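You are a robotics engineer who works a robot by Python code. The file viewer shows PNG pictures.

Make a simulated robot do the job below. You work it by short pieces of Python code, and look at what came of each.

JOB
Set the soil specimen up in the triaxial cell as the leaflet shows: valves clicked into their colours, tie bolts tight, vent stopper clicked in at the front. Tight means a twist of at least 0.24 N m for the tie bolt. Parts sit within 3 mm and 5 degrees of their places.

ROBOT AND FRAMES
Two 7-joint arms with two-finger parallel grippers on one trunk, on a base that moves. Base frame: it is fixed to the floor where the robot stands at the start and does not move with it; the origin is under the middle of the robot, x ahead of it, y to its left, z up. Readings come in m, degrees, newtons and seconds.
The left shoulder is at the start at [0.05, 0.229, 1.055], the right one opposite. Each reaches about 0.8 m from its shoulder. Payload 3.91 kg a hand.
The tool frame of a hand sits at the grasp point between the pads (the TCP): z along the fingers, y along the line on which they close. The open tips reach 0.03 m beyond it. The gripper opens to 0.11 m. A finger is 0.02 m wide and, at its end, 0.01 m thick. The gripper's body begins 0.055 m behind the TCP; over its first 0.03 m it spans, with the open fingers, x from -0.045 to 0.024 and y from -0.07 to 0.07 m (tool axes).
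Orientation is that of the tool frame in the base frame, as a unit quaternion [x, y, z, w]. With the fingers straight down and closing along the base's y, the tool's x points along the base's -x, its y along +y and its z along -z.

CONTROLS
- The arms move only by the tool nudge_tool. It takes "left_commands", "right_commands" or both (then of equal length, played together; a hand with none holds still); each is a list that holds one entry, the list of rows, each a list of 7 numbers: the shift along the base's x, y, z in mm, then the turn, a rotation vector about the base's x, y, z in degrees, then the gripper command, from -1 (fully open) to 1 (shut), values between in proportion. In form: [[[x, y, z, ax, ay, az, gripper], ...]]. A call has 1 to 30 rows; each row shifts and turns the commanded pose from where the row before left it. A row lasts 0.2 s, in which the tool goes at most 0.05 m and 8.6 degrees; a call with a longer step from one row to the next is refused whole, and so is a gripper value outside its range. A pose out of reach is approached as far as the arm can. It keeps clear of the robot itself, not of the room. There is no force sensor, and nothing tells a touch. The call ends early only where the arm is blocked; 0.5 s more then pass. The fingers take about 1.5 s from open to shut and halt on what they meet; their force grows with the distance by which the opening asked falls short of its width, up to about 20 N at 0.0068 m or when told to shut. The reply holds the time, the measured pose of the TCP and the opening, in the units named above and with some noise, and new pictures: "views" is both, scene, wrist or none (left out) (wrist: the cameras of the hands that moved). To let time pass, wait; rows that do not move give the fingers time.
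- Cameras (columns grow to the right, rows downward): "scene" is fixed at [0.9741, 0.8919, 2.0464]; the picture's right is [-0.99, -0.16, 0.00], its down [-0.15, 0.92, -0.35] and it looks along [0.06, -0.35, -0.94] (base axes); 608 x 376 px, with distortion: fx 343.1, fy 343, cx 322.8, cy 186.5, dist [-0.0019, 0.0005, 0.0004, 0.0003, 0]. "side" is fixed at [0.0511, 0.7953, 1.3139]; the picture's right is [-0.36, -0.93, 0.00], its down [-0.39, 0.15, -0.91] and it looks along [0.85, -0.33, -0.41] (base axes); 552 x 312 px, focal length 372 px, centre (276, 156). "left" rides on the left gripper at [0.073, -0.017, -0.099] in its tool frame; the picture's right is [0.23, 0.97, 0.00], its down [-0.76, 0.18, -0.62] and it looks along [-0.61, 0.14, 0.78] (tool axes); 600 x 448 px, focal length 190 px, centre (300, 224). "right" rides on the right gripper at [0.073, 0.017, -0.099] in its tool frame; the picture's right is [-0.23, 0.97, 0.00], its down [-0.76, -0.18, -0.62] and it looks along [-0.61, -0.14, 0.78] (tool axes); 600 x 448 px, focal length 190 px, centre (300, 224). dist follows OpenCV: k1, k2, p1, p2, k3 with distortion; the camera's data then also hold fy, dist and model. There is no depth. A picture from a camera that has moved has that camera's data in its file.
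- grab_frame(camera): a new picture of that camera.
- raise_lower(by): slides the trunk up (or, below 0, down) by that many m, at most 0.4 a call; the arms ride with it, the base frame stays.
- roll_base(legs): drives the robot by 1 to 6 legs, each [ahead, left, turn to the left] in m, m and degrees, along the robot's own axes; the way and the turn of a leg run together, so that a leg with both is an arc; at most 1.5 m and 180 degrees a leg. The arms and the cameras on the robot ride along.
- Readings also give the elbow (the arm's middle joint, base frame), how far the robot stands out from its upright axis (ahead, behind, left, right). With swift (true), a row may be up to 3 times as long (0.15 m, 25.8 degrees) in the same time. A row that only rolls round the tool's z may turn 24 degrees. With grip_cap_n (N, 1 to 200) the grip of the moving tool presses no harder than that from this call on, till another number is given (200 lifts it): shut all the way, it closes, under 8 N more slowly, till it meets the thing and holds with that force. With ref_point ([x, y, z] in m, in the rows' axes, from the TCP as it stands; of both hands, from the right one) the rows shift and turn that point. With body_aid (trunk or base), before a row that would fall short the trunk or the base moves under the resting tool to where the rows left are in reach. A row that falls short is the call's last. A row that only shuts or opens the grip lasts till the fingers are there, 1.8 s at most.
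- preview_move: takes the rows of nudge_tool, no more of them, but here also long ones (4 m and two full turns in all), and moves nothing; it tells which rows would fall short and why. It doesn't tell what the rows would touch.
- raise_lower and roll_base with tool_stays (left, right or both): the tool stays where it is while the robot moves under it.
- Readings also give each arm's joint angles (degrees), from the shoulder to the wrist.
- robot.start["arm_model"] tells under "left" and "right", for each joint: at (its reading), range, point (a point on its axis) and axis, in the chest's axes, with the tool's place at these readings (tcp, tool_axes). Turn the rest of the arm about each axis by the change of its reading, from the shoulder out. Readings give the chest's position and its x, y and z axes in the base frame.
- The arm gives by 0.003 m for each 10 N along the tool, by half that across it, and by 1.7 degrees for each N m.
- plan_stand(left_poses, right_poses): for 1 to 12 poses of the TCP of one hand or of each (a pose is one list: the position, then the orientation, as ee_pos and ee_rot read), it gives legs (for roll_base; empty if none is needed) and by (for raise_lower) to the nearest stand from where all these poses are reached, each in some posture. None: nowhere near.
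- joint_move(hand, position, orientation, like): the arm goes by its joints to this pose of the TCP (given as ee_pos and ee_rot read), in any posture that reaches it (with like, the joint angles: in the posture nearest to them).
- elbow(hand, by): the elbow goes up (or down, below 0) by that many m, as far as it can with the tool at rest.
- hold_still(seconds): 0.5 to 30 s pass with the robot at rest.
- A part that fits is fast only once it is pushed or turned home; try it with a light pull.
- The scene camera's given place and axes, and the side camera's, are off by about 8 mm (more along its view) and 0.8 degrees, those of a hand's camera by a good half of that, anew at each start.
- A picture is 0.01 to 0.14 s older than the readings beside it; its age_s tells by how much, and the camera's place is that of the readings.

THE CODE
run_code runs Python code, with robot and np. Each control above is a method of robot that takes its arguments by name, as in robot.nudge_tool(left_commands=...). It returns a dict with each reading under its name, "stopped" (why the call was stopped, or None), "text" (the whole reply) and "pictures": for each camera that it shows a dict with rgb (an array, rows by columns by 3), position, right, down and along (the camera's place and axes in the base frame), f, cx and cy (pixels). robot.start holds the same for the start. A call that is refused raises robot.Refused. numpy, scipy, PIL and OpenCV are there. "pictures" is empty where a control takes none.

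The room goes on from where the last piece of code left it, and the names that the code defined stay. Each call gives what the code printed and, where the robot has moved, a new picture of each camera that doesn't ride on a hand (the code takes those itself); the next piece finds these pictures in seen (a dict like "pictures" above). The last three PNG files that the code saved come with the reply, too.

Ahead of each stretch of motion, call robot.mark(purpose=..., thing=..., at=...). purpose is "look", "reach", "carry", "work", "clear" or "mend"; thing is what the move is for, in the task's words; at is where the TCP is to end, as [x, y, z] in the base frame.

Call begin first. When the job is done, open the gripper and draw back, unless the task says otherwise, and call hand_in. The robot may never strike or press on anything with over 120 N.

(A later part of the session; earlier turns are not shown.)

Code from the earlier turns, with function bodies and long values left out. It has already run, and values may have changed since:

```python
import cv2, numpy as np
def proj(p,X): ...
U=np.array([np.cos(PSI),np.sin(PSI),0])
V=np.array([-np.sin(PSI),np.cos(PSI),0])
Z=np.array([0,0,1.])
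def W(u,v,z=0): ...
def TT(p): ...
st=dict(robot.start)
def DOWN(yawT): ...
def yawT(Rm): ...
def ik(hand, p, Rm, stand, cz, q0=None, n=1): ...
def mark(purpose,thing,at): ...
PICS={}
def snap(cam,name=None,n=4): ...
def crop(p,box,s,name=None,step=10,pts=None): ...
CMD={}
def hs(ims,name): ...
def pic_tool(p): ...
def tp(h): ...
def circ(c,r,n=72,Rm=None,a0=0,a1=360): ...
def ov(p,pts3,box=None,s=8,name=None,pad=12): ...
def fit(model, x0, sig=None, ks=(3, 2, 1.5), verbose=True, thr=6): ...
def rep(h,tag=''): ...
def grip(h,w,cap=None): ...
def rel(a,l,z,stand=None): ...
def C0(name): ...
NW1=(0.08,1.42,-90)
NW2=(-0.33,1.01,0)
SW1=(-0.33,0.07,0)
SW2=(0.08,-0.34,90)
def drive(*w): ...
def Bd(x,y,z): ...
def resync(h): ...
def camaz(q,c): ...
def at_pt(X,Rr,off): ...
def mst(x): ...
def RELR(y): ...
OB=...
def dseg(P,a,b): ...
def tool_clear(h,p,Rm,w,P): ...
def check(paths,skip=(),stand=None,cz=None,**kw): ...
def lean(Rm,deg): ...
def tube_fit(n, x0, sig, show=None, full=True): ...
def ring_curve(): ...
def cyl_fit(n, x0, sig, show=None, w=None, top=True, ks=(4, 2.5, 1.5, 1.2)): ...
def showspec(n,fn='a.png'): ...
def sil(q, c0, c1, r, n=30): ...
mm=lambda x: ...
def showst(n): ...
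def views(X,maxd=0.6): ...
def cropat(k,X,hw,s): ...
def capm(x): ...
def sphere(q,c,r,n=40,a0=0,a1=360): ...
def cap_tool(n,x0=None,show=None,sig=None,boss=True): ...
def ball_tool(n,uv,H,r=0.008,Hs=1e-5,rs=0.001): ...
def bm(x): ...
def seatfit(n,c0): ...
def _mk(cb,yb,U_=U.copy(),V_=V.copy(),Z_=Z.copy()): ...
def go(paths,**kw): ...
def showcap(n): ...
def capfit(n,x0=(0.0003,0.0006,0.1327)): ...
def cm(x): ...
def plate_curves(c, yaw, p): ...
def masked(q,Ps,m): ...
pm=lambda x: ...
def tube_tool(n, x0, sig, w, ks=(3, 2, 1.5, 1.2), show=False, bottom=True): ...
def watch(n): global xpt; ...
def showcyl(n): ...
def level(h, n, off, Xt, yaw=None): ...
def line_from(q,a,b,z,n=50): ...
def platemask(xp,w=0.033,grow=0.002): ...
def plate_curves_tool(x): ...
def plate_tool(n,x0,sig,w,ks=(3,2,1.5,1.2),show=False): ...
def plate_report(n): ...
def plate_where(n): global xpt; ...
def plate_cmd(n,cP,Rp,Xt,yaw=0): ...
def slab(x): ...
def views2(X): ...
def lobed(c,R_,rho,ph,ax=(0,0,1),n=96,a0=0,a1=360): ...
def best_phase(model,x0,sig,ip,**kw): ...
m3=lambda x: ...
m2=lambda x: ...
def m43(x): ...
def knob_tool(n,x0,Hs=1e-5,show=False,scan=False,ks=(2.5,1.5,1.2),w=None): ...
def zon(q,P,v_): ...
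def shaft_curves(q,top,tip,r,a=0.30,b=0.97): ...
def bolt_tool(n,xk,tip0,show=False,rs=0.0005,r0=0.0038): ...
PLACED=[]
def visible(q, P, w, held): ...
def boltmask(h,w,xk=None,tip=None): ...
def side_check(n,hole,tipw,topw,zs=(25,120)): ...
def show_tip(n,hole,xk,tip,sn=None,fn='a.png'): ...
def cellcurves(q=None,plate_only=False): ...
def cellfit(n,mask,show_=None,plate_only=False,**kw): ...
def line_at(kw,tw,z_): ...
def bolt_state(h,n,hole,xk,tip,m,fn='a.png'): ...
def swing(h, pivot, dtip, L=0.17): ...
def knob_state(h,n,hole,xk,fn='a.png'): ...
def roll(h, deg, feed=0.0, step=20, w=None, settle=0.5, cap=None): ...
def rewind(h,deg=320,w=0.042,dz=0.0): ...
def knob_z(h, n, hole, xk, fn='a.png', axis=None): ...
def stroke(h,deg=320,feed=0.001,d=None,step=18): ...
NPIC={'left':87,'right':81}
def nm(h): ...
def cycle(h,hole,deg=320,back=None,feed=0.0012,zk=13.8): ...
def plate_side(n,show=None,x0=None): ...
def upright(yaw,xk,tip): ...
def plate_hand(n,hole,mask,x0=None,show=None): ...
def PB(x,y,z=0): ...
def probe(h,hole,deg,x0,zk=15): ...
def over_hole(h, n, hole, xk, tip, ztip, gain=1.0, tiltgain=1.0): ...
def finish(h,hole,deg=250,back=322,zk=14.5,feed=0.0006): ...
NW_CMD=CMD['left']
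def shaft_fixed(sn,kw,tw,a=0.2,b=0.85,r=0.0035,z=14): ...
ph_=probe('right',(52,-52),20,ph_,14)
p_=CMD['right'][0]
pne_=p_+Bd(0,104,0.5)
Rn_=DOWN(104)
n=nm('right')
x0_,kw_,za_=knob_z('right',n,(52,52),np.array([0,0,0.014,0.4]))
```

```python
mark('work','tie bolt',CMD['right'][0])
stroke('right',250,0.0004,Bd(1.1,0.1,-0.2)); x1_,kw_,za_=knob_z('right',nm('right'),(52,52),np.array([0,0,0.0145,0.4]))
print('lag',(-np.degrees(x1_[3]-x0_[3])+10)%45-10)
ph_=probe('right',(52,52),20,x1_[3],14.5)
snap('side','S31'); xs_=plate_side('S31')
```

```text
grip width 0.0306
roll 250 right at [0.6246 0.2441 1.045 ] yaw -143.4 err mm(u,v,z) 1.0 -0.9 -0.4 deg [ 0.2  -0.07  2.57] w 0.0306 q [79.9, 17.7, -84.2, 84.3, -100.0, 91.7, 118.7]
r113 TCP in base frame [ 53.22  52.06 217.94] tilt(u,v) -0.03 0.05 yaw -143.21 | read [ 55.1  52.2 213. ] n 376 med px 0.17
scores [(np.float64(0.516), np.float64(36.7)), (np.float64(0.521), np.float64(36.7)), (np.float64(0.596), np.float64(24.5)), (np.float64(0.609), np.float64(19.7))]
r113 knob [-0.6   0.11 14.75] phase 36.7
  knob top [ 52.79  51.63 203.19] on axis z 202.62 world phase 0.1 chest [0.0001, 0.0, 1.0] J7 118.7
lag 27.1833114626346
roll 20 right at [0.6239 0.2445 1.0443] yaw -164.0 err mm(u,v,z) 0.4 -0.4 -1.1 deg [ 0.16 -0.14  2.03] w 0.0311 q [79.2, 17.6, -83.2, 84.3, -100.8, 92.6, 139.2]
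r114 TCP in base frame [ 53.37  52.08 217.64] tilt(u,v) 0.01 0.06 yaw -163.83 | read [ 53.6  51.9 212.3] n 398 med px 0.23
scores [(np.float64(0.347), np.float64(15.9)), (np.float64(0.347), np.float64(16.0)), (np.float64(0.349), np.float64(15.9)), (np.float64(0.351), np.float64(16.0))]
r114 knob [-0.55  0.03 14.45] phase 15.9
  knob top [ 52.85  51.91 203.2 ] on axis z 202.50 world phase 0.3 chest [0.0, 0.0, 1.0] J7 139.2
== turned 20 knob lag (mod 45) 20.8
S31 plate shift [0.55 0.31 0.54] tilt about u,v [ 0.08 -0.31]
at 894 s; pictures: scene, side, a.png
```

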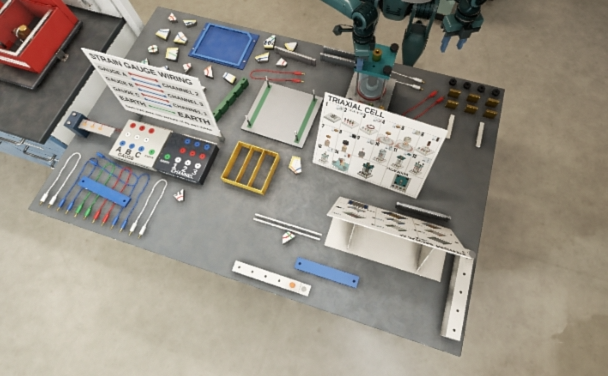

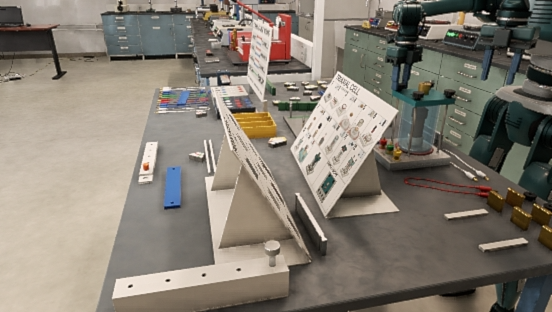

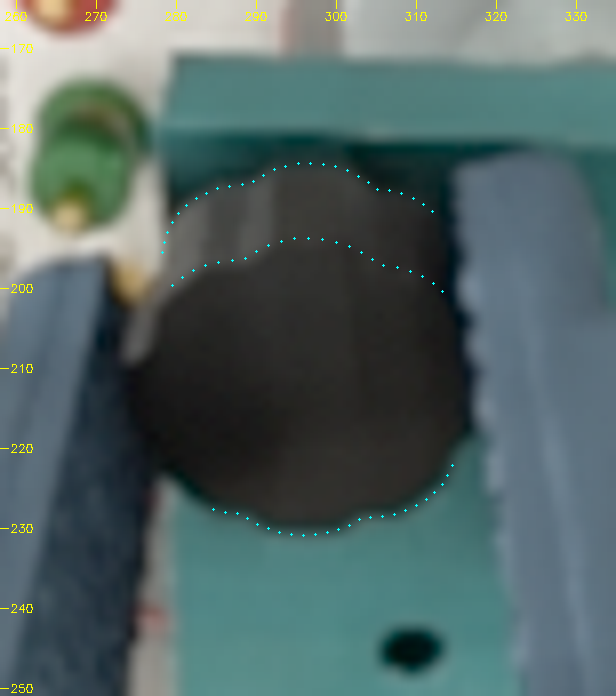

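```python
pr_=rel(0.33,-0.24,1.17); psw_=NW_CMD[0]+Bd(0,-103.5,0.7)
mark('clear','tie bolt',pr_); grip('right',0.047)
mark('reach','tie bolt',psw_)
paths={'right':[(CMD['right'][0]+Z*0.06,DOWN(-150)),(CMD['right'][0]*0.35+pr_*0.65+Z*0.02,DOWN(-75)),(pr_,RELR(-90))],'left':[(psw_+Z*0.055-U*0.005,DOWN(125),0.045),(psw_,DOWN(125))]}
check(paths,skip=('knob1','knob2','knob3','knob4'))
go(paths,delay={'left':11},rad=0.03,settle=0.5,wv=8.3)
x0_,kw_,za_=knob_z('left',nm('left'),(-52,-52),np.array([0,0,0.0145,0.4]))
```

```text
grip right at [0.624  0.2436 1.0453] yaw -164.0 err mm(u,v,z) 0.4 -1.4 -0.1 deg [ 0.14 -0.25  1.97] w 0.0468 q [79.2, 17.5, -83.2, 84.2, -100.8, 92.6, 139.3]
right ik err 0 end q [ 87.  64. -68. 131. -79. 105. -22.] elbow [ 1.08  -0.049  1.277] []
left ik err 0 end q [ 103.   24. -113.  111.  -84.   69.  -61.] elbow [0.243 0.093 1.339] []
22 rows right at [0.8228 0.0815 1.1692] yaw 1.1 err mm(u,v,z) 0.7 -0.4 -0.8 deg [-0.07  0.26  1.85] w 0.0468 q [85.3, 64.2, -66.9, 131.0, -78.7, 105.4, -23.8]
22 rows left at [0.521  0.1367 1.0455] yaw 124.7 err mm(u,v,z) 0.2 -3.9 -0.2 deg [ 0.35 -0.33 -0.31] w 0.0448 q [102.6, 25.2, -112.3, 112.7, -85.9, 69.9, -60.2]
l126 TCP in base frame [-51.49 -53.79 217.94] tilt(u,v) 0.29 0.58 yaw 124.55 | read [-49.4 -52.6 222.1] n 199 med px 0.14
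scores [(np.float64(0.304), np.float64(20.2)), (np.float64(0.305), np.float64(20.2)), (np.float64(0.305), np.float64(20.2)), (np.float64(0.598), np.float64(0.9))]
l126 knob [-1.05 -0.14 14.82] phase 20.2
  knob top [-51.89 -52.69 203.13] on axis z 203.08 world phase 14.3 chest [0.0, 0.0, 1.0] J7 -60.2
at 900 s; pictures: scene, side, a.png
```

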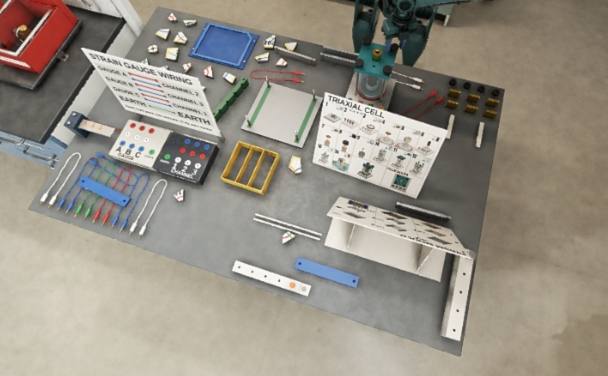

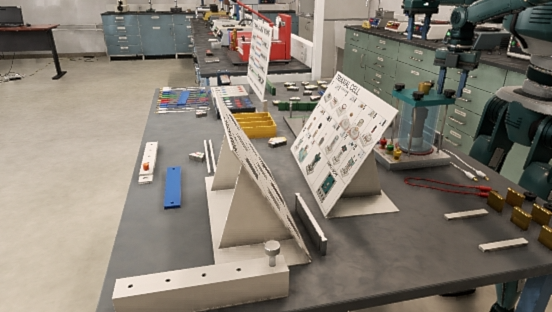

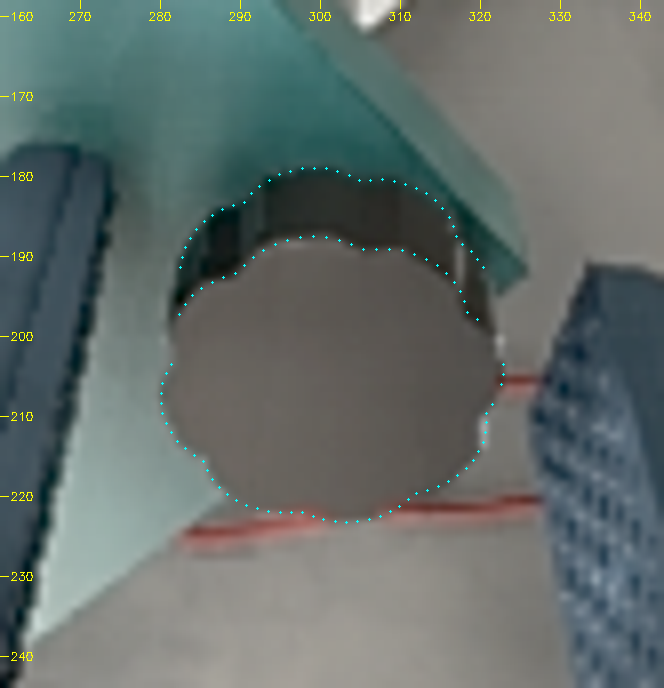

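```python
mark('work','tie bolt',CMD['left'][0])
stroke('left',30,0.0,Bd(-0.4,0.6,-0.4),step=10)
ph_=probe('left',(-52,-52),0,x0_[3],14.5)
ph_=probe('left',(-52,-52),30,ph_,14.5)
```

```text
grip width 0.0312
roll 30 left at [0.5203 0.1403 1.0462] yaw 94.7 err mm(u,v,z) -0.1 -1.0 1.0 deg [-0.06 -0.21 -0.25] w 0.0316 q [101.7, 25.3, -111.7, 111.8, -86.0, 70.6, -90.9]
l127 TCP in base frame [-52.53 -51.56 218.01] tilt(u,v) 0.28 0.17 yaw 94.45 | read [-50.2 -50.  222.9] n 228 med px 0.13
scores [(np.float64(0.279), np.float64(35.6)), (np.float64(0.291), np.float64(35.6)), (np.float64(0.292), np.float64(35.9)), (np.float64(0.294), np.float64(35.9))]
l127 knob [ 1.09  0.07 14.84] phase 35.6
  knob top [-52.44 -52.6  203.16] on axis z 203.20 world phase 13.8 chest [0.0, -0.0001, 1.0] J7 -90.9
== turned 0 knob lag (mod 45) 29.6
roll 30 left at [0.5217 0.1413 1.0456] yaw 64.9 err mm(u,v,z) 1.2 0.1 0.4 deg [-0.13 -0.39 -0.11] w 0.0316 q [100.5, 25.8, -110.3, 111.8, -86.7, 71.6, -120.7]
l128 TCP in base frame [-51.84 -51.53 219.08] tilt(u,v) 0.47 0.12 yaw 65.01 | read [-49.5 -49.7 222.2] n 297 med px 0.15
scores [(np.float64(0.282), np.float64(6.0)), (np.float64(0.283), np.float64(5.9)), (np.float64(0.283), np.float64(5.9)), (np.float64(0.286), np.float64(6.0))]
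l128 knob [ 1.13  0.03 15.65] phase 6.0
  knob top [-52.22 -52.51 203.43] on axis z 203.04 world phase 14.0 chest [0.0003, 0.0, 1.0] J7 -120.7
== turned 30 knob lag (mod 45) 29.6
at 903 s; pictures: scene, side, a.png
```

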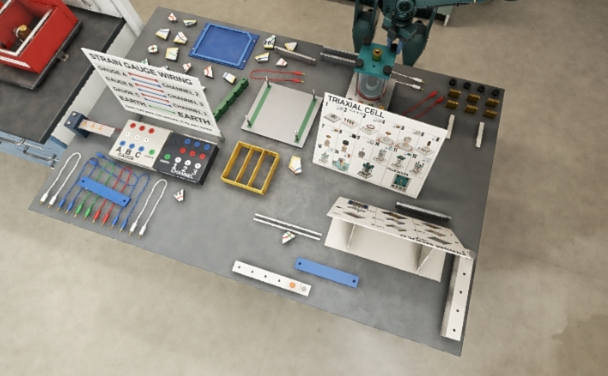

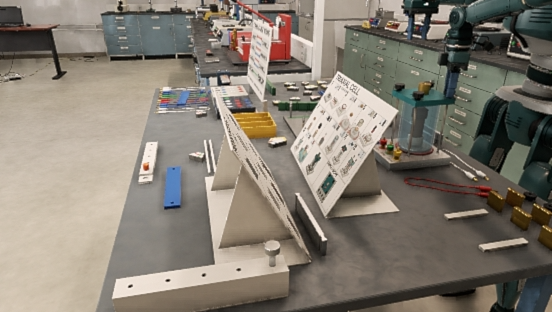

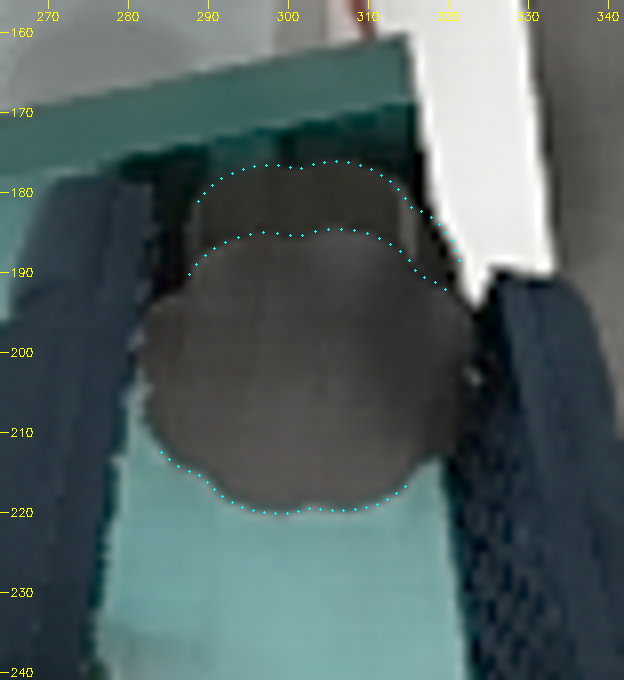

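```python
sp0_=W(0.618,1.040,0.8145)
for stand_ in [NW1,(0.2,1.38,-90)]:
    for y_ in (0,-45,-90):
        q_=st['left_joint angles']
        q_,e_,_,el_=ik('left',rel(0.33,0.24,1.17,stand_),DOWN(0),stand_,1.279,[126.5,64.4,-112.7,131.6,-71.8,88.1,-27.0])
        q_,e_,_,el_=ik('left',sp0_+Z*0.034,DOWN(y_),stand_,1.279,q_); print(stand_,y_,q_,e_,el_)
print([ (k,j['range']) for k,j in enumerate(robot.start['arm_model']['left']['joints'])] if 'joints' in robot.start['arm_model']['left'] else robot.start['arm_model']['left'])
snap('scene','SC24',8); snap('side','S32',8)
ims=[]
for n_ in ['SC24','S32','r91']:
    q=C0(n_); uv=proj(q,sp0_+Z*0.01).round().astype(int); r_=14 if n_!='r91' else 20
    ims.append(ov(q,[circ(sp0_,0.008,8),circ(sp0_+Z*0.02,0.008,8)],(uv[0]-r_,uv[1]-r_,uv[0]+r_,uv[1]+r_),14 if n_!='r91' else 10))
hs(ims,'a.png')
# closest earlier hand pictures of the stopper
best=[]
for k,p in PICS.items():
    if p['cam'] in('left','right'):
        try: q=C0(k)
        except Exception: continue
        d=sp0_-q['position']; 
        if d@q['along']>0.05:
            uv=proj(q,sp0_)
            if 20<uv[0]<580 and 20<uv[1]<230: best.append((round(float(d@q['along']),3),k,uv.round()))
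best.sort(key=lambda t:t[0]); print(best[:10])
```

```text
(0.08, 1.42, -90) 0 [  81.   70. -128.   74.  -77.   45.  -91.] 0.0 [0.596 1.254 1.248]
(0.08, 1.42, -90) -45 [  80.   71. -126.   74.  -78.   45. -136.] 0.0 [0.596 1.256 1.247]
(0.08, 1.42, -90) -90 [  70.   73. -112.   77.  -90.   48. -172.] 4.0 [0.6   1.271 1.236]
(0.2, 1.38, -90) 0 [  88.   71. -136.  100. -102.   43.  -55.] 0.0 [0.718 1.216 1.261]
(0.2, 1.38, -90) -45 [  90.   70. -139.  100. -102.   42. -100.] 0.0 [0.716 1.213 1.264]
(0.2, 1.38, -90) -90 [  92.   70. -141.  100. -101.   41. -144.] 0.0 [0.715 1.21  1.267]
{'at': [110.96, 42.23, -72.37, 105.09, -64.56, 115.16, -108.8], 'range': [[-66.0, 170.0], [-23.0, 147.0], [-147.0, 147.0], [2.0, 144.0], [-164.0, 164.0], [-115.0, 115.0], [-172.0, 172.0]], 'point': [[0.05, 0.1646, 0.0], [0.05, 0.229, 0.0], [0.1143, 0.2915, 0.0246], [0.2742, 0.4232, 0.0924], [0.3182, 0.3503, 0.141], [0.3779, 0.1756, 0.2277], [0.3779, 0.1756, 0.1727]], 'axis': [[0.0, -1.0, 0.0], [-0.3577, 0.0, 0.9338], [-0.6915, -0.6721, -0.2649], [0.531, -0.2242, -0.8172], [-0.2929, 0.8563, -0.4253], [0.9461, 0.3238, 0.0003], [-0.0003, 0.0001, 1.0]], 'slides': [False, False, False, False, False, False, False], 'tcp': [0.378, 0.1756, 0.0377], 'tool_axes': [[-1.0, -0.0016, -0.0003], [-0.0016, 1.0, -0.0001], [0.0003, -0.0001, -1.0]]}
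[(0.179, 'l54', array([291., 228.])), (0.2, 'l53', array([292., 215.])), (0.201, 'l60', array([294., 209.])), (0.227, 'r18', array([302., 207.])), (0.269, 'r2', array([316., 229.])), (0.297, 'r21', array([288.,  39.])), (0.316, 'r57', array([162., 217.])), (0.344, 'r55', array([173., 204.])), (0.38, 'l1', array([173.,  37.])), (0.393, 'r54', array([276., 115.]))]
at 903 s; pictures: a.png
```

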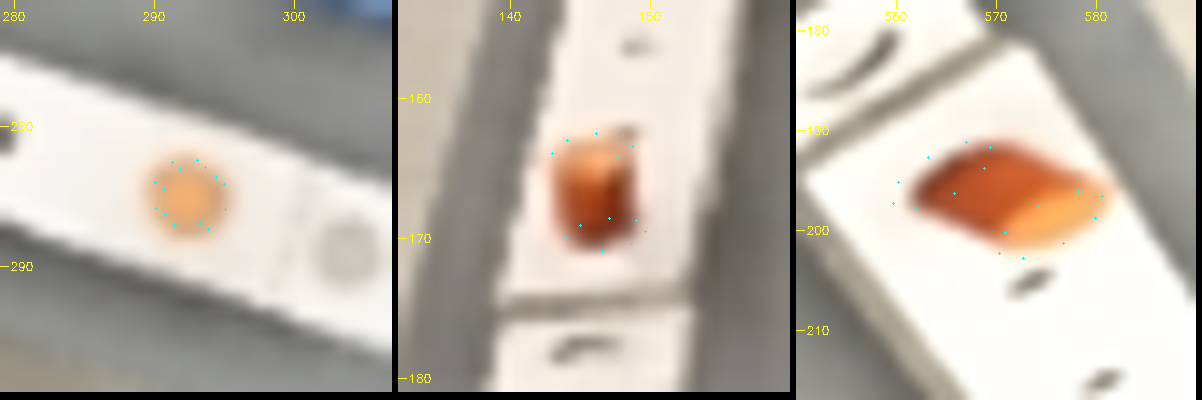

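```python
ims=[]
for n_ in ['l53','l54','l60','r18','r21']:
    q=C0(n_); uv=proj(q,sp0_+Z*0.01).round().astype(int); r_=26
    ims.append(ov(q,[circ(sp0_,0.008,8),circ(sp0_+Z*0.02,0.008,8)],(max(0,uv[0]-r_),max(0,uv[1]-r_),uv[0]+r_,uv[1]+r_),7))
hs(ims,'a.png')
import os; print([f for f in os.listdir('.') if f.endswith('.png')][:80])
```

```text
['r.png', 'a.png', 'c.png', 's.png', 'l.png', 'b.png']
at 903 s; pictures: a.png
```

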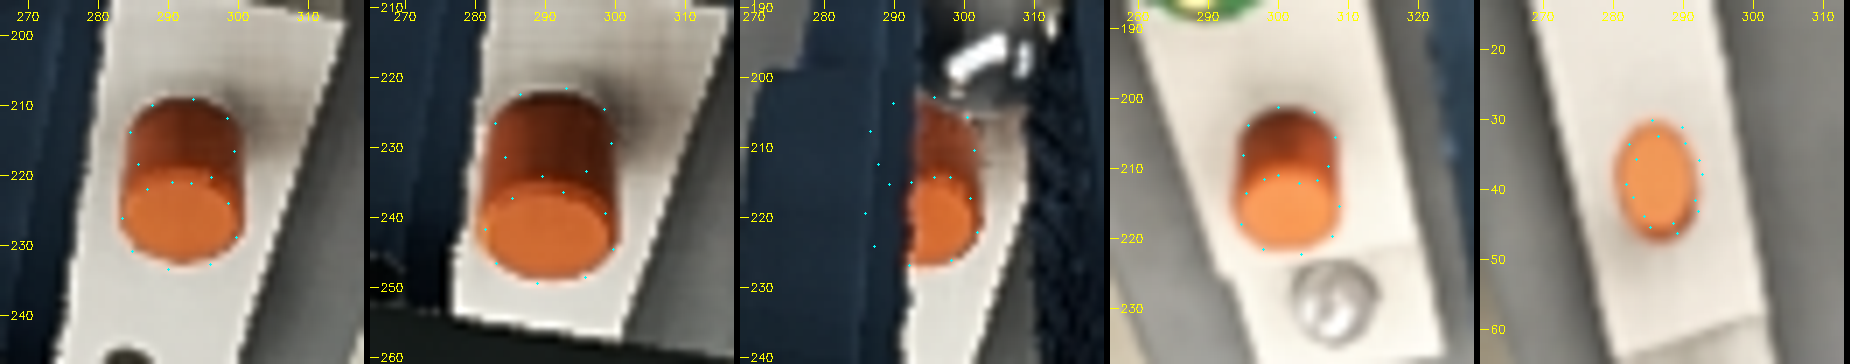

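```python
rep('left'); rep('right')
pl_=rel(0.33,0.24,1.17)
mark('clear','tie bolt',pl_); grip('left',0.047)
go({'left':[(CMD['left'][0]+Z*0.06,DOWN(80),0.047),(pl_,RELR(90),0.036)]},wv=8.3)
mark('reach','vent stopper',W(0.618,1.040,0.85))
drive(SW2,SW1,NW2,NW1); resync('left'); resync('right')
sp0_=W(0.618,1.040,0.8145)
paths={'left':[(sp0_+Z*0.17-U*0.04+V*0.01,DOWN(0),0.036),(sp0_+Z*0.065,DOWN(0)),(sp0_+Z*0.034,DOWN(0))]}
check(paths,skip=('knob1','knob2','knob3','knob4'))
```

```text
left at [0.5217 0.1413 1.0456] yaw 64.9 err mm(u,v,z) 1.2 0.1 0.4 deg [-0.13 -0.39 -0.11] w 0.0316 q [100.5, 25.8, -110.3, 111.8, -86.7, 71.6, -120.7]
 right at [0.8231 0.0816 1.1691] yaw 1.1 err mm(u,v,z) 0.9 -0.3 -0.9 deg [-0.07  0.28  1.82] w 0.0468 q [85.1, 64.3, -67.0, 131.1, -79.0, 105.1, -23.9]
grip left at [0.5204 0.1401 1.0457] yaw 64.3 err mm(u,v,z) -0.1 -1.1 0.5 deg [-0.04 -0.36 -0.66] w 0.0471 q [100.5, 25.9, -110.3, 111.9, -86.7, 71.7, -121.3]
16 rows left at [0.3431 0.0862 1.1711] yaw 178.5 err mm(u,v,z) 0.9 -1.4 1.1 deg [ 0.16  0.07 -0.79] w 0.0361 q [127.7, 64.3, -114.1, 131.2, -71.6, 87.7, -27.7]
legs [[-0.0978, 0.4976, 0.7], [0.0, 0.644, -90.0], [0.0, 0.94, 0.0], [0.0, 0.644, -90.0]]
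t=931.7 base T [0.1308 1.411 ] hd -93.0 chest z 1.2798
left T [0.3546 1.0711 1.1712] yaw -3.9 zaxis(u,v) 0.0 -0.1 w 0.0361 q [127.7, 64.3, -114.1, 131.2, -71.6, 87.7, -27.8] elb [0.621  1.2108 1.3679]
right T [-0.1262  1.094   1.1693] yaw 178.9 zaxis(u,v) 0.2 0.1 w 0.0468 q [85.3, 64.2, -66.9, 131.0, -78.7, 105.4, -23.8] elb [-0.3806  1.2325  1.2756]
left ik err 0 end q [  90.   74. -139.   87.  -86.   41.  -76.] elbow [0.646 1.236 1.264] []
at 932 s; pictures: scene, side
```

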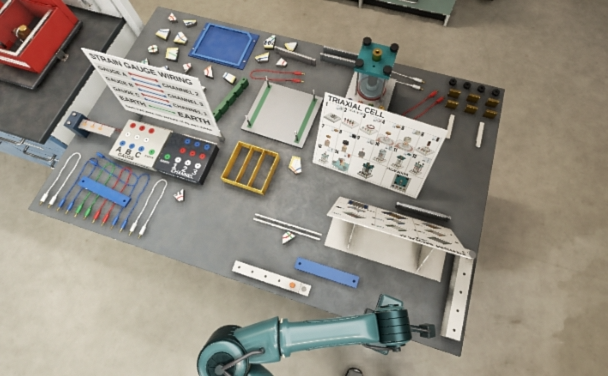

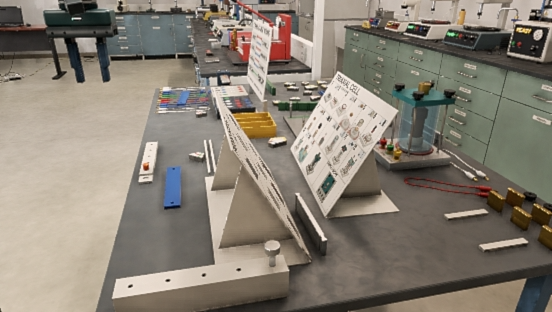

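```python
go({'left':[(sp0_+Z*0.16-U*0.05+V*0.01,DOWN(0),0.036),(sp0_+Z*0.066,DOWN(0))]},settle=0.5,rad=0.07)
n=nm('left'); snap('left',n,6); p_,R_=tp('left'); x0_=R_.inv().apply(sp0_+Z*0.019-p_); print(x0_)
xs_=cyl_fit(n,[*x0_,0.0086,0.019,0],[.005,.005,.001,.001,.002,1e-4],show='a.png',ks=(5,3,2,1.5,1.2))
```

```text
11 rows left at [0.6183 1.04   0.8816] yaw -1.0 err mm(u,v,z) 0.3 -0.0 1.1 deg [-0.25 -0.22 -1.  ] w 0.0361 q [90.0, 81.3, -129.5, 92.3, -92.2, 50.3, -76.3]
[0.0005 0.0002 0.0481]
fit n [72, 36] rms 0.68 sd [0.5  0.13 0.99 0.08 0.36 0.1 ]
l129 [ 0.45 -1.97 48.17  8.79 16.51] 0.0
at 935 s; pictures: scene, side, a.png
```

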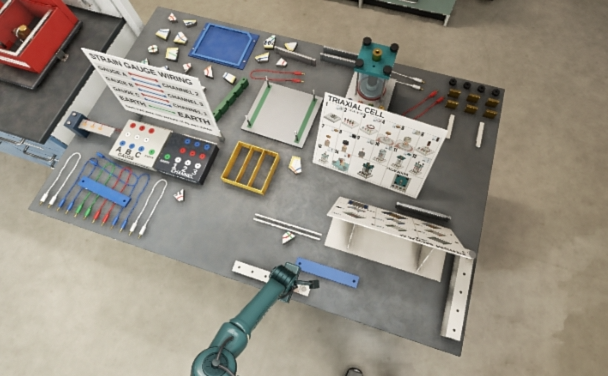

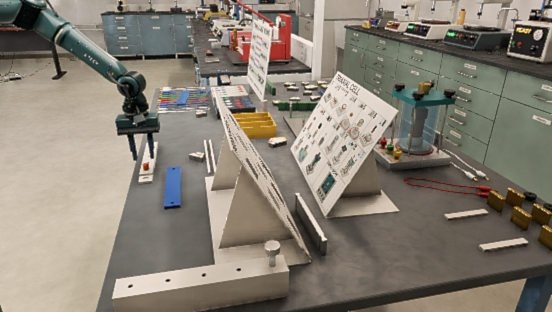

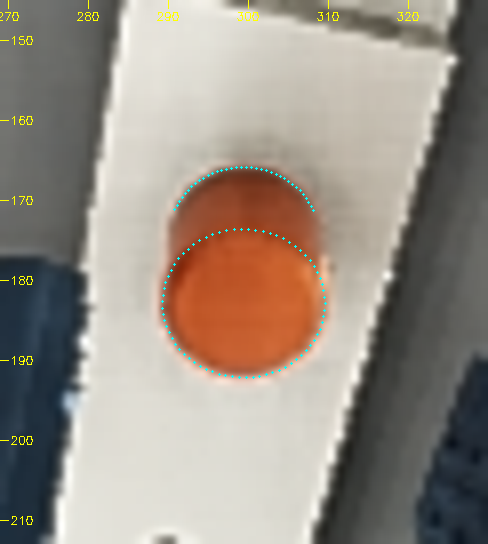

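```python
p_,R_=tp('left'); pA_,RA_=p_,R_; e_=p_-CMD['left'][0]
tgt_=p_+R_.apply([-0.0003,xs_[1],0.030])
go({'left':[(tgt_-e_*0.5,DOWN(0))]},v=0.02,settle=0.5)
n=nm('left'); snap('left',n,6); p_,R_=tp('left'); print(R_.inv().apply(pA_+RA_.apply(xs_[:3])-p_))
xs2_=cyl_fit(n,[0,0,0.0195,0.0089,0.017,0],[.005,.005,.003,.0001,.002,1e-4],show='a.png',ks=(5,3,2,1.5,1.2))
# both views together
qa,qb=C0('l129'),C0(n); c0_=p_+R_.apply(xs2_[:3])
def mm_(x):
    c=c0_+U*x[0]+V*x[1]+Z*x[2]; return [(q,P) for q in(qa,qb) for P in(circ(c,x[3],72),circ(c-Z*x[4],x[3],36,a0=camaz(q,c)-65,a1=camaz(q,c)+65))]
xx_=fit(mm_,[0,0,0,0.0089,0.017],[.003,.003,.004,.001,.003],ks=(2.5,1.5,1.2),thr=4); c_=c0_+U*xx_[0]+V*xx_[1]+Z*xx_[2]
print('top',TT(c_),'r,len',xx_[3:]*1e3,'in tool',R_.inv().apply(c_-p_)*1e3)
snap('side','S33',6); qd=C0('S33'); uv=proj(qd,c_).round().astype(int); _=crop(qd,(uv[0]-18,uv[1]-20,uv[0]+18,uv[1]+16),16,'b.png')
```

```text
3 rows left at [0.6184 1.0393 0.8523] yaw -1.0 err mm(u,v,z) -0.1 1.4 1.3 deg [-0.3  -0.26 -1.01] w 0.0361 q [75.9, 77.5, -120.2, 87.2, -91.8, 45.8, -76.7]
[ 0.0005 -0.0014  0.0189]
fit n [69, 36] rms 0.59 sd [0.83 0.22 1.31 0.09 0.32 0.1 ]
l130 [-1.58  0.36 20.02  8.88 17.6 ] 0.0
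fit n [60, 36, 67, 36] rms 0.91 sd [0.32 0.09 0.56 0.05 0.17]
top [0.6128 1.0375 0.8443] r,len [ 7.8202 16.6486] in tool [ 5.6623 -1.841   8.0723]
at 936 s; pictures: scene, side, a.png, b.png
```

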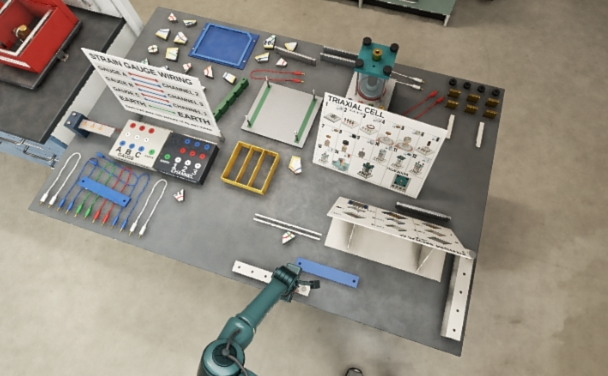

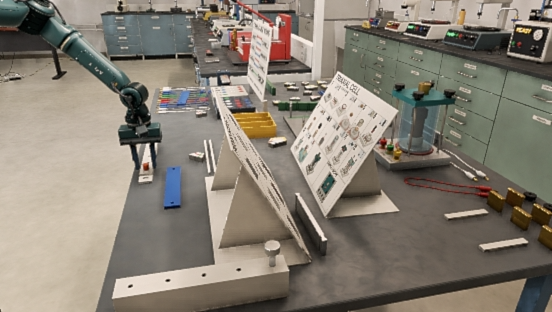

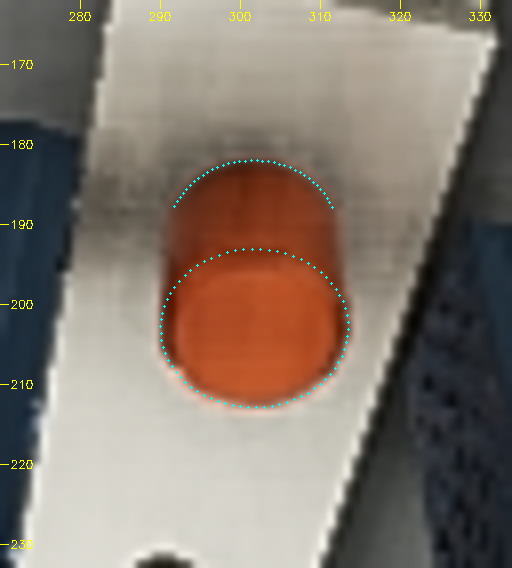

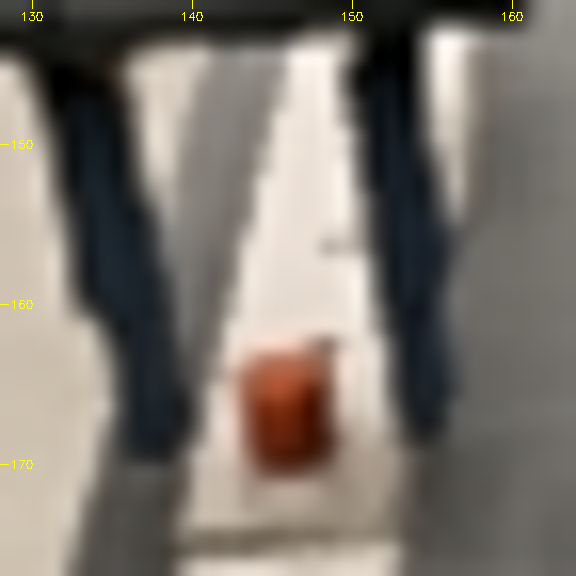

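```python
grip('left',0.0,cap=200)
n=nm('left'); snap('left',n,6)
mark('carry','vent stopper',rel(0.33,0.24,1.17))
go({'left':[(CMD['left'][0]+Z*0.035,DOWN(0))]},v=0.014,settle=0.5)
n2=nm('left'); snap('left',n2,6); snap('side','S34',8)
xs3_=cyl_fit(n2,[-0.001,0,0.019,0.0088,0.0175,0],[.003,.003,.002,.0001,.001,1e-4],show='a.png',top=[(-50,50),(130,230)],ks=(3,2,1.5,1.2))
p_,R_=tp('left'); qd=C0('S34'); c_=p_+R_.apply(xs3_[:3]); uv=proj(qd,c_).round().astype(int)
hs([crop(qd,(uv[0]-14,uv[1]-12,uv[0]+14,uv[1]+26),18),crop(C0(n2),(270,150,335,225),9)],'b.png')
```

```text
grip left at [0.6184 1.0393 0.8523] yaw -1.0 err mm(u,v,z) -0.1 1.4 1.3 deg [-0.31 -0.26 -1.  ] w 0.0166 q [75.9, 77.5, -120.2, 87.2, -91.8, 45.8, -76.7]
5 rows left at [0.618  1.0391 0.8866] yaw -1.0 err mm(u,v,z) -0.5 1.2 0.6 deg [-0.22 -0.16 -0.95] w 0.0166 q [79.6, 81.9, -117.6, 91.7, -93.5, 52.0, -76.6]
fit n [27, 29, 34] rms 0.67 sd [0.73 0.2  1.16 0.08 0.29 0.1 ]
l132 [-1.32  0.39 20.    8.76 17.48] -0.0
at 939 s; pictures: scene, side, a.png, b.png
```

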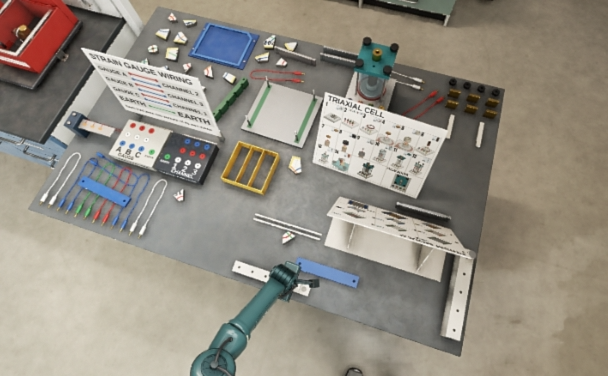

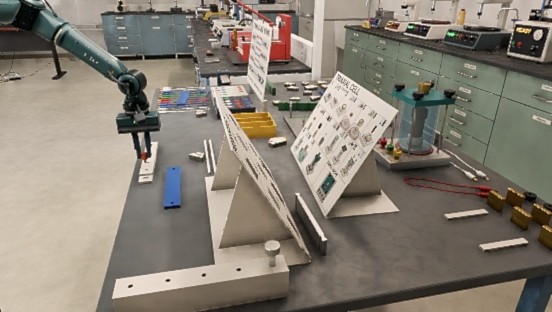

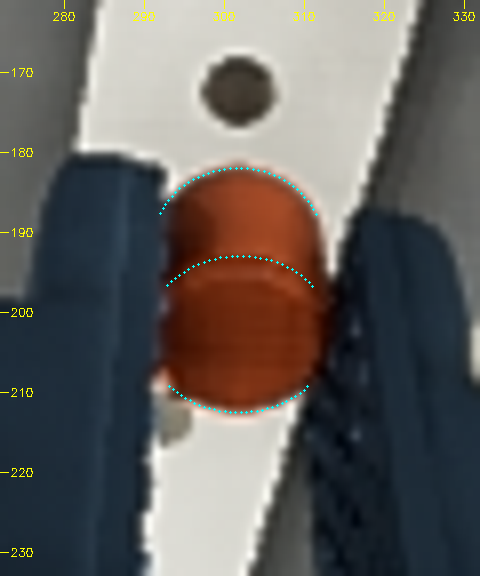

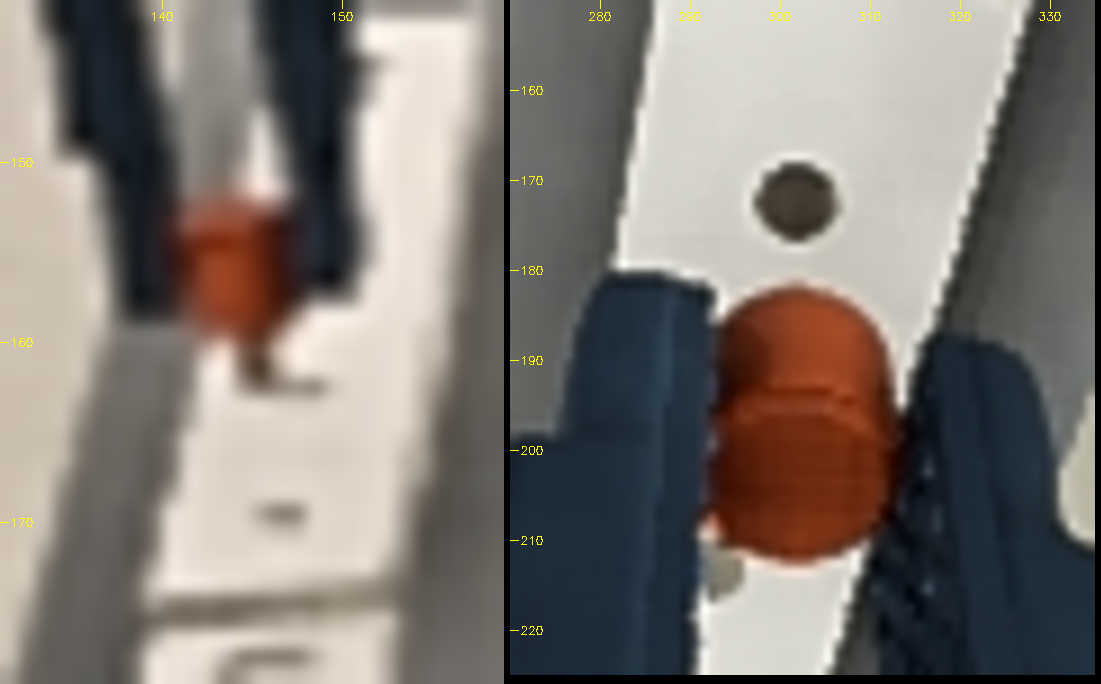

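```python
XS=xs3_.copy()
pl_=rel(0.33,0.24,1.17)
go({'left':[(sp0_+Z*0.19-U*0.03+V*0.012,DOWN(0)),(pl_,RELR(90))]},rad=0.08)
mark('reach','ram',W(0.084,0.773,0.92))
drive(NW2); resync('left'); resync('right')
rm0_=W(0.0843,0.7731,0.900)
for y_ in(-90,-45,0):
    print(y_); check({'right':[(rm0_+Z*0.22-U*0.025,DOWN(y_),0.046),(rm0_+Z*0.05,DOWN(y_)),(rm0_+Z*0.014,DOWN(y_))]},skip=('knob1','knob2','knob3','knob4','ram'))
n=nm('right'); snap('right',n,6)
ims=[]
for n_ in [n,'r91','r92','S34']:
    q=C0(n_); uv=proj(q,rm0_-Z*0.015).round().astype(int); r_=24
    ims.append(ov(q,[circ(rm0_,0.015,12)],(max(0,uv[0]-r_),max(0,uv[1]-r_),uv[0]+r_,uv[1]+r_),9))
hs(ims,'a.png')
```

```text
12 rows left at [0.3517 1.0705 1.1701] yaw -4.0 err mm(u,v,z) -1.7 1.6 0.1 deg [ 0.08 -0.16 -0.97] w 0.0166 q [107.9, 65.6, -92.4, 131.1, -75.2, 95.8, -25.0]
legs [[-0.0296, -0.683, 93.0]]
t=948.1 base T [-0.3247  1.0109] hd 0.5 chest z 1.2801
left T [-0.0002  1.2503  1.1692] yaw 89.1 zaxis(u,v) -0.0 0.2 w 0.0166 q [107.9, 65.6, -92.4, 131.1, -75.3, 95.7, -25.1] elb [-0.1382  1.5144  1.3245]
right T [0.0018 0.7724 1.17  ] yaw -87.9 zaxis(u,v) -0.1 0.4 w 0.0468 q [84.8, 64.1, -66.5, 131.0, -78.9, 105.5, -23.8] elb [-0.1228  0.5128  1.2741]
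-90
right ik err 0 end q [  60.   54.  -86.  106. -113.   76.  -35.] elbow [-0.096  0.546  1.182] [((np.float64(0.0), 2.2), ('leaf2', 'body')), ((np.float64(0.014), 3.0), ('leaf2', 'finger')), ((np.float64(0.018), 2.1), ('leaf2', 'cam')), ((np.float64(0.023), 3.0), ('leaf2', 'wrist')), ((np.float64(0.041), 3.0), ('leaf2', 'fore')), ((np.float64(0.056), 3.0), ('fin2', 'body'))]
-45
right ik err 0 end q [  59.   54.  -84.  106. -113.   77.  -80.] elbow [-0.098  0.546  1.18 ] [((np.float64(0.0), 1.9), ('leaf2', 'body')), ((np.float64(0.019), 2.4), ('leaf2', 'finger')), ((np.float64(0.023), 3.0), ('leaf2', 'wrist')), ((np.float64(0.041), 3.0), ('leaf2', 'fore')), ((np.float64(0.053), 3.0), ('leaf2', 'cam'))]
0
right ik err 0 end q [  58.   54.  -83.  106. -113.   77. -125.] elbow [-0.099  0.546  1.177] [((np.float64(0.007), 2.2), ('leaf2', 'body')), ((np.float64(0.023), 3.0), ('leaf2', 'wrist')), ((np.float64(0.041), 3.0), ('leaf2', 'fore')), ((np.float64(0.043), 2.1), ('leaf2', 'finger')), ((np.float64(0.053), 3.0), ('leaf2', 'cam'))]
at 948 s; pictures: scene, side, a.png
```

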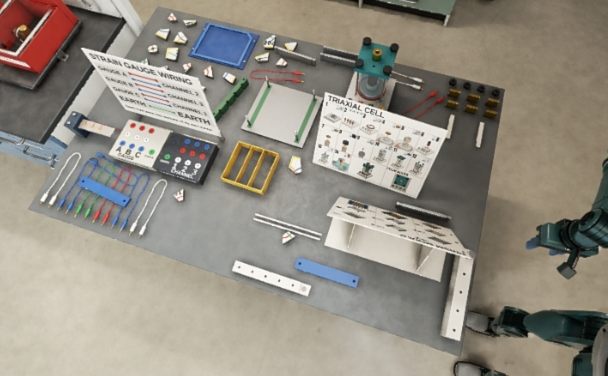

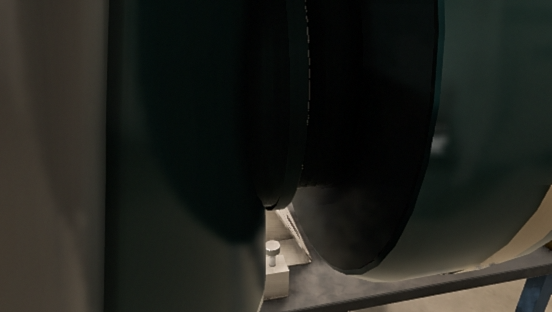

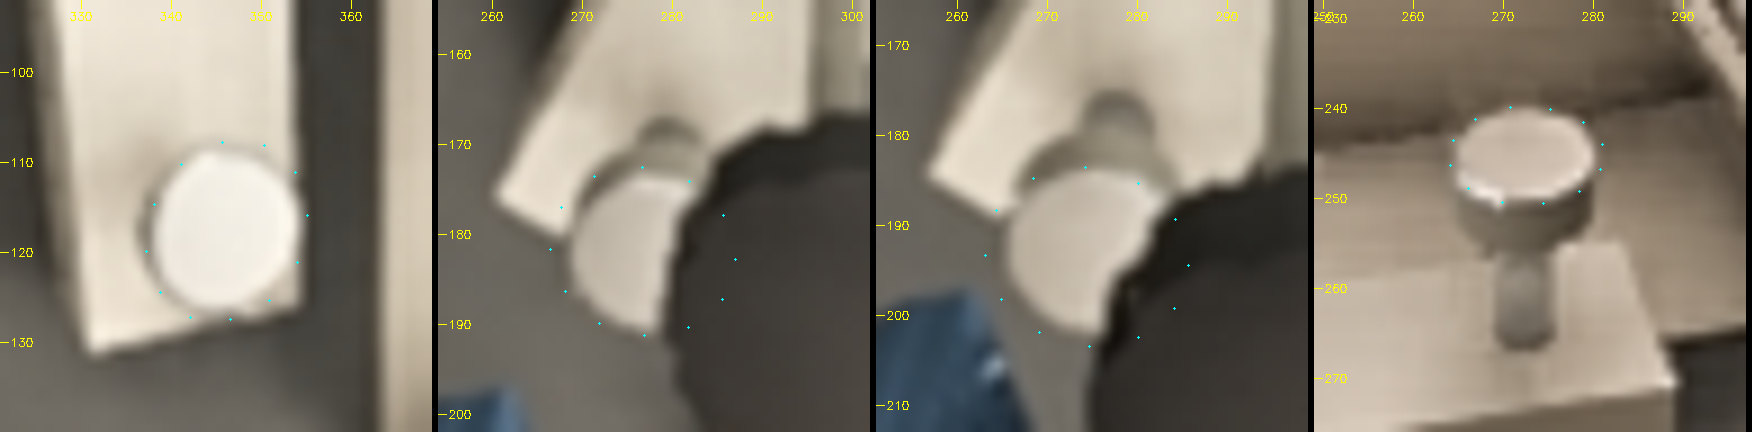

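```python
n='r115'; print(NPIC)
qa,qb=C0(n),C0('S34')
def mm_(x):
    c=rm0_+U*x[0]+V*x[1]+Z*x[2]; az=camaz(qb,c)
    return [(qa,circ(c,x[3],50,a0=camaz(qa,c)+80,a1=camaz(qa,c)+280)),(qb,circ(c,x[3],50,a0=az+95,a1=az+265)),(qb,circ(c-Z*x[4],x[3],36,a0=az-75,a1=az+75))]+[(qb,P) for P in sil(qb,c-Z*0.003,c-Z*0.011,x[3],8)+sil(qb,c-Z*0.026,c-Z*0.041,x[5],12)]
xx_=fit(mm_,[0,0,0,0.014,0.013,0.006],[.004,.004,.003,.002,.003,.001],ks=(2.5,1.5,1.2),thr=3); RM=rm0_+U*xx_[0]+V*xx_[1]+Z*xx_[2]
print(TT(RM),xx_[3:]*1e3)
hs([ov(qa,[P for q,P in mm_(xx_) if q is qa],None,12,pad=12),ov(qb,[P for q,P in mm_(xx_) if q is qb],None,12,pad=12)],'a.png')
P_=OB['leaf2']; Pt=np.array([TT(p) for p in P_]); edge=P_[Pt[:,0]<Pt[:,0].min()+0.006]; print(np.array([TT(p) for p in edge])[::4])
crop(qa,(300,0,600,200),4,'b.png',20,proj(qa,edge))
for l_ in(0,-8,-12,-16):
    Rr_=lean(DOWN(0),l_); g_=at_pt(RM-Z*0.0065,Rr_,[0,0,0.020]); print(l_)
    check({'right':[(g_+Z*0.16-U*0.05,Rr_,0.046),(g_+Z*0.04-U*0.008,Rr_),(g_,Rr_),(g_+Z*0.075,Rr_)]},skip=('knob1','knob2','knob3','knob4','ram'),rad=0.02)
```

```text
{'left': 133, 'right': 116}
fit n [39, 50, 30, 6, 7, 11, 12] rms 0.51 sd [0.17 0.09 0.23 0.1  0.34 0.14]
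[0.0849 0.7733 0.9003] [13.0574 14.2755  5.9169]
[[0.1358 0.8302 1.0647]
 [0.1363 0.8103 1.0297]
 [0.1369 0.7904 0.9947]
 [0.1374 0.7705 0.9597]
 [0.1379 0.7506 0.9248]
 [0.1384 0.7306 0.8898]
 [0.139  0.7107 0.8548]
 [0.1395 0.6908 0.8198]]
0
right ik err 0 end q [  67.   57.  -81.  113. -106.   85. -124.] elbow [-0.097  0.536  1.209] [((np.float64(0.006), 3.2), ('leaf2', 'body')), ((np.float64(0.026), 3.1), ('leaf2', 'wrist')), ((np.float64(0.041), 3.9), ('leaf2', 'finger')), ((np.float64(0.046), 3.0), ('leaf2', 'fore')), ((np.float64(0.056), 3.1), ('leaf2', 'cam'))]
-8
right ik err 0 end q [  66.   60.  -82.  119. -114.   80. -119.] elbow [-0.111  0.526  1.212] [((np.float64(0.017), 3.6), ('leaf2', 'body')), ((np.float64(0.041), 3.0), ('leaf2', 'wrist')), ((np.float64(0.042), 3.6), ('leaf2', 'finger'))]
-12
right ik err 0 end q [  65.   61.  -82.  122. -119.   78. -117.] elbow [-0.119  0.521  1.212] [((np.float64(0.023), 3.4), ('leaf2', 'body')), ((np.float64(0.041), 3.4), ('leaf2', 'finger')), ((np.float64(0.049), 3.0), ('leaf2', 'wrist'))]
-16
right ik err 0 end q [  64.   63.  -83.  125. -124.   76. -115.] elbow [-0.125  0.517  1.212] [((np.float64(0.029), 3.9), ('leaf2', 'body')), ((np.float64(0.041), 3.6), ('leaf2', 'finger')), ((np.float64(0.057), 3.1), ('leaf2', 'wrist'))]
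at 948 s; pictures: a.png, b.png
```

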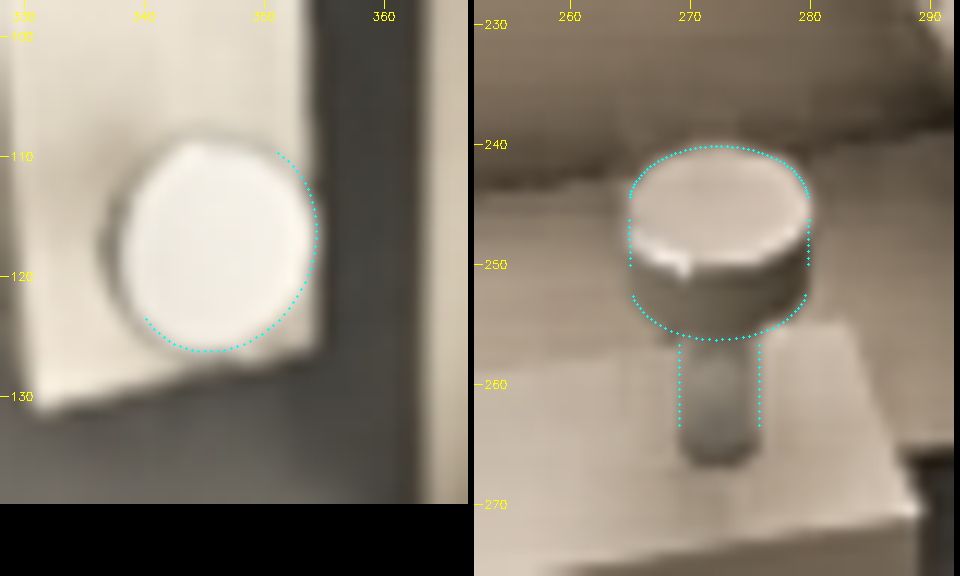

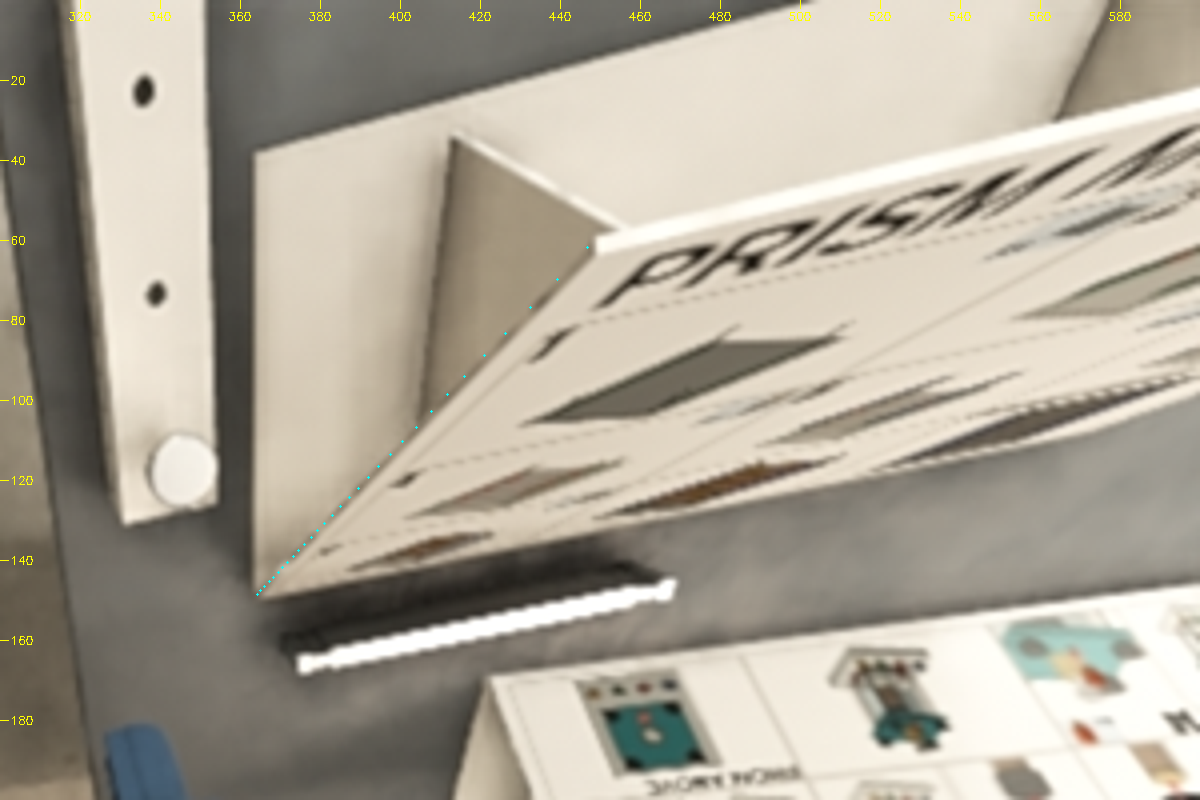

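```python
Rram=lean(DOWN(0),-12); g_=at_pt(RM-Z*0.007,Rram,[0,0,0.020])
mark('reach','ram',g_)
go({'right':[(g_+Z*0.15-U*0.05,Rram,0.046),(g_+Z*0.036-U*0.003,Rram)]},settle=0.5,rad=0.05,wv=8.3)
n=nm('right'); snap('right',n,8); qa=C0(n)
def ram_fit(n,c0,Hs=0.001,show='a.png'):
    q=C0(n)
    def mm(x):
        c=c0+U*x[0]+V*x[1]+Z*x[2]; az=camaz(q,c)
        return [(q,circ(c,0.01306,60,a0=az+80,a1=az+280)),(q,circ(c-Z*0.0143,0.01306,36,a0=az-70,a1=az+70)),(q,circ(c,0.0128,30,a0=az-60,a1=az+60))]
    x=fit(mm,[0,0,0],[.004,.004,Hs],ks=(4,2.5,1.5,1.2),thr=3); c=c0+U*x[0]+V*x[1]+Z*x[2]; p,R0=pic_tool(q)
    print(n,'ram top',TT(c),'head centre in tool',(R0.inv().apply(c-Z*0.007-p)*1e3).round(2)); ov(q,[P for _,P in mm(x)],None,10,show,pad=28); return c
c_=ram_fit(n,RM)
```

```text
16 rows right at [0.077  0.7754 0.9498] yaw 1.6 err mm(u,v,z) -0.7 2.0 0.9 deg [-0.25  0.27  1.53] w 0.0468 q [60.8, 59.4, -84.7, 118.6, -123.3, 74.3, -118.2]
fit n [60, 36, 19] rms 0.77 sd [0.25 0.08 0.32]
r116 ram top [0.0852 0.7752 0.9011] head centre in tool [ 2.53 -3.29 50.76]
at 952 s; pictures: scene, side, a.png
```

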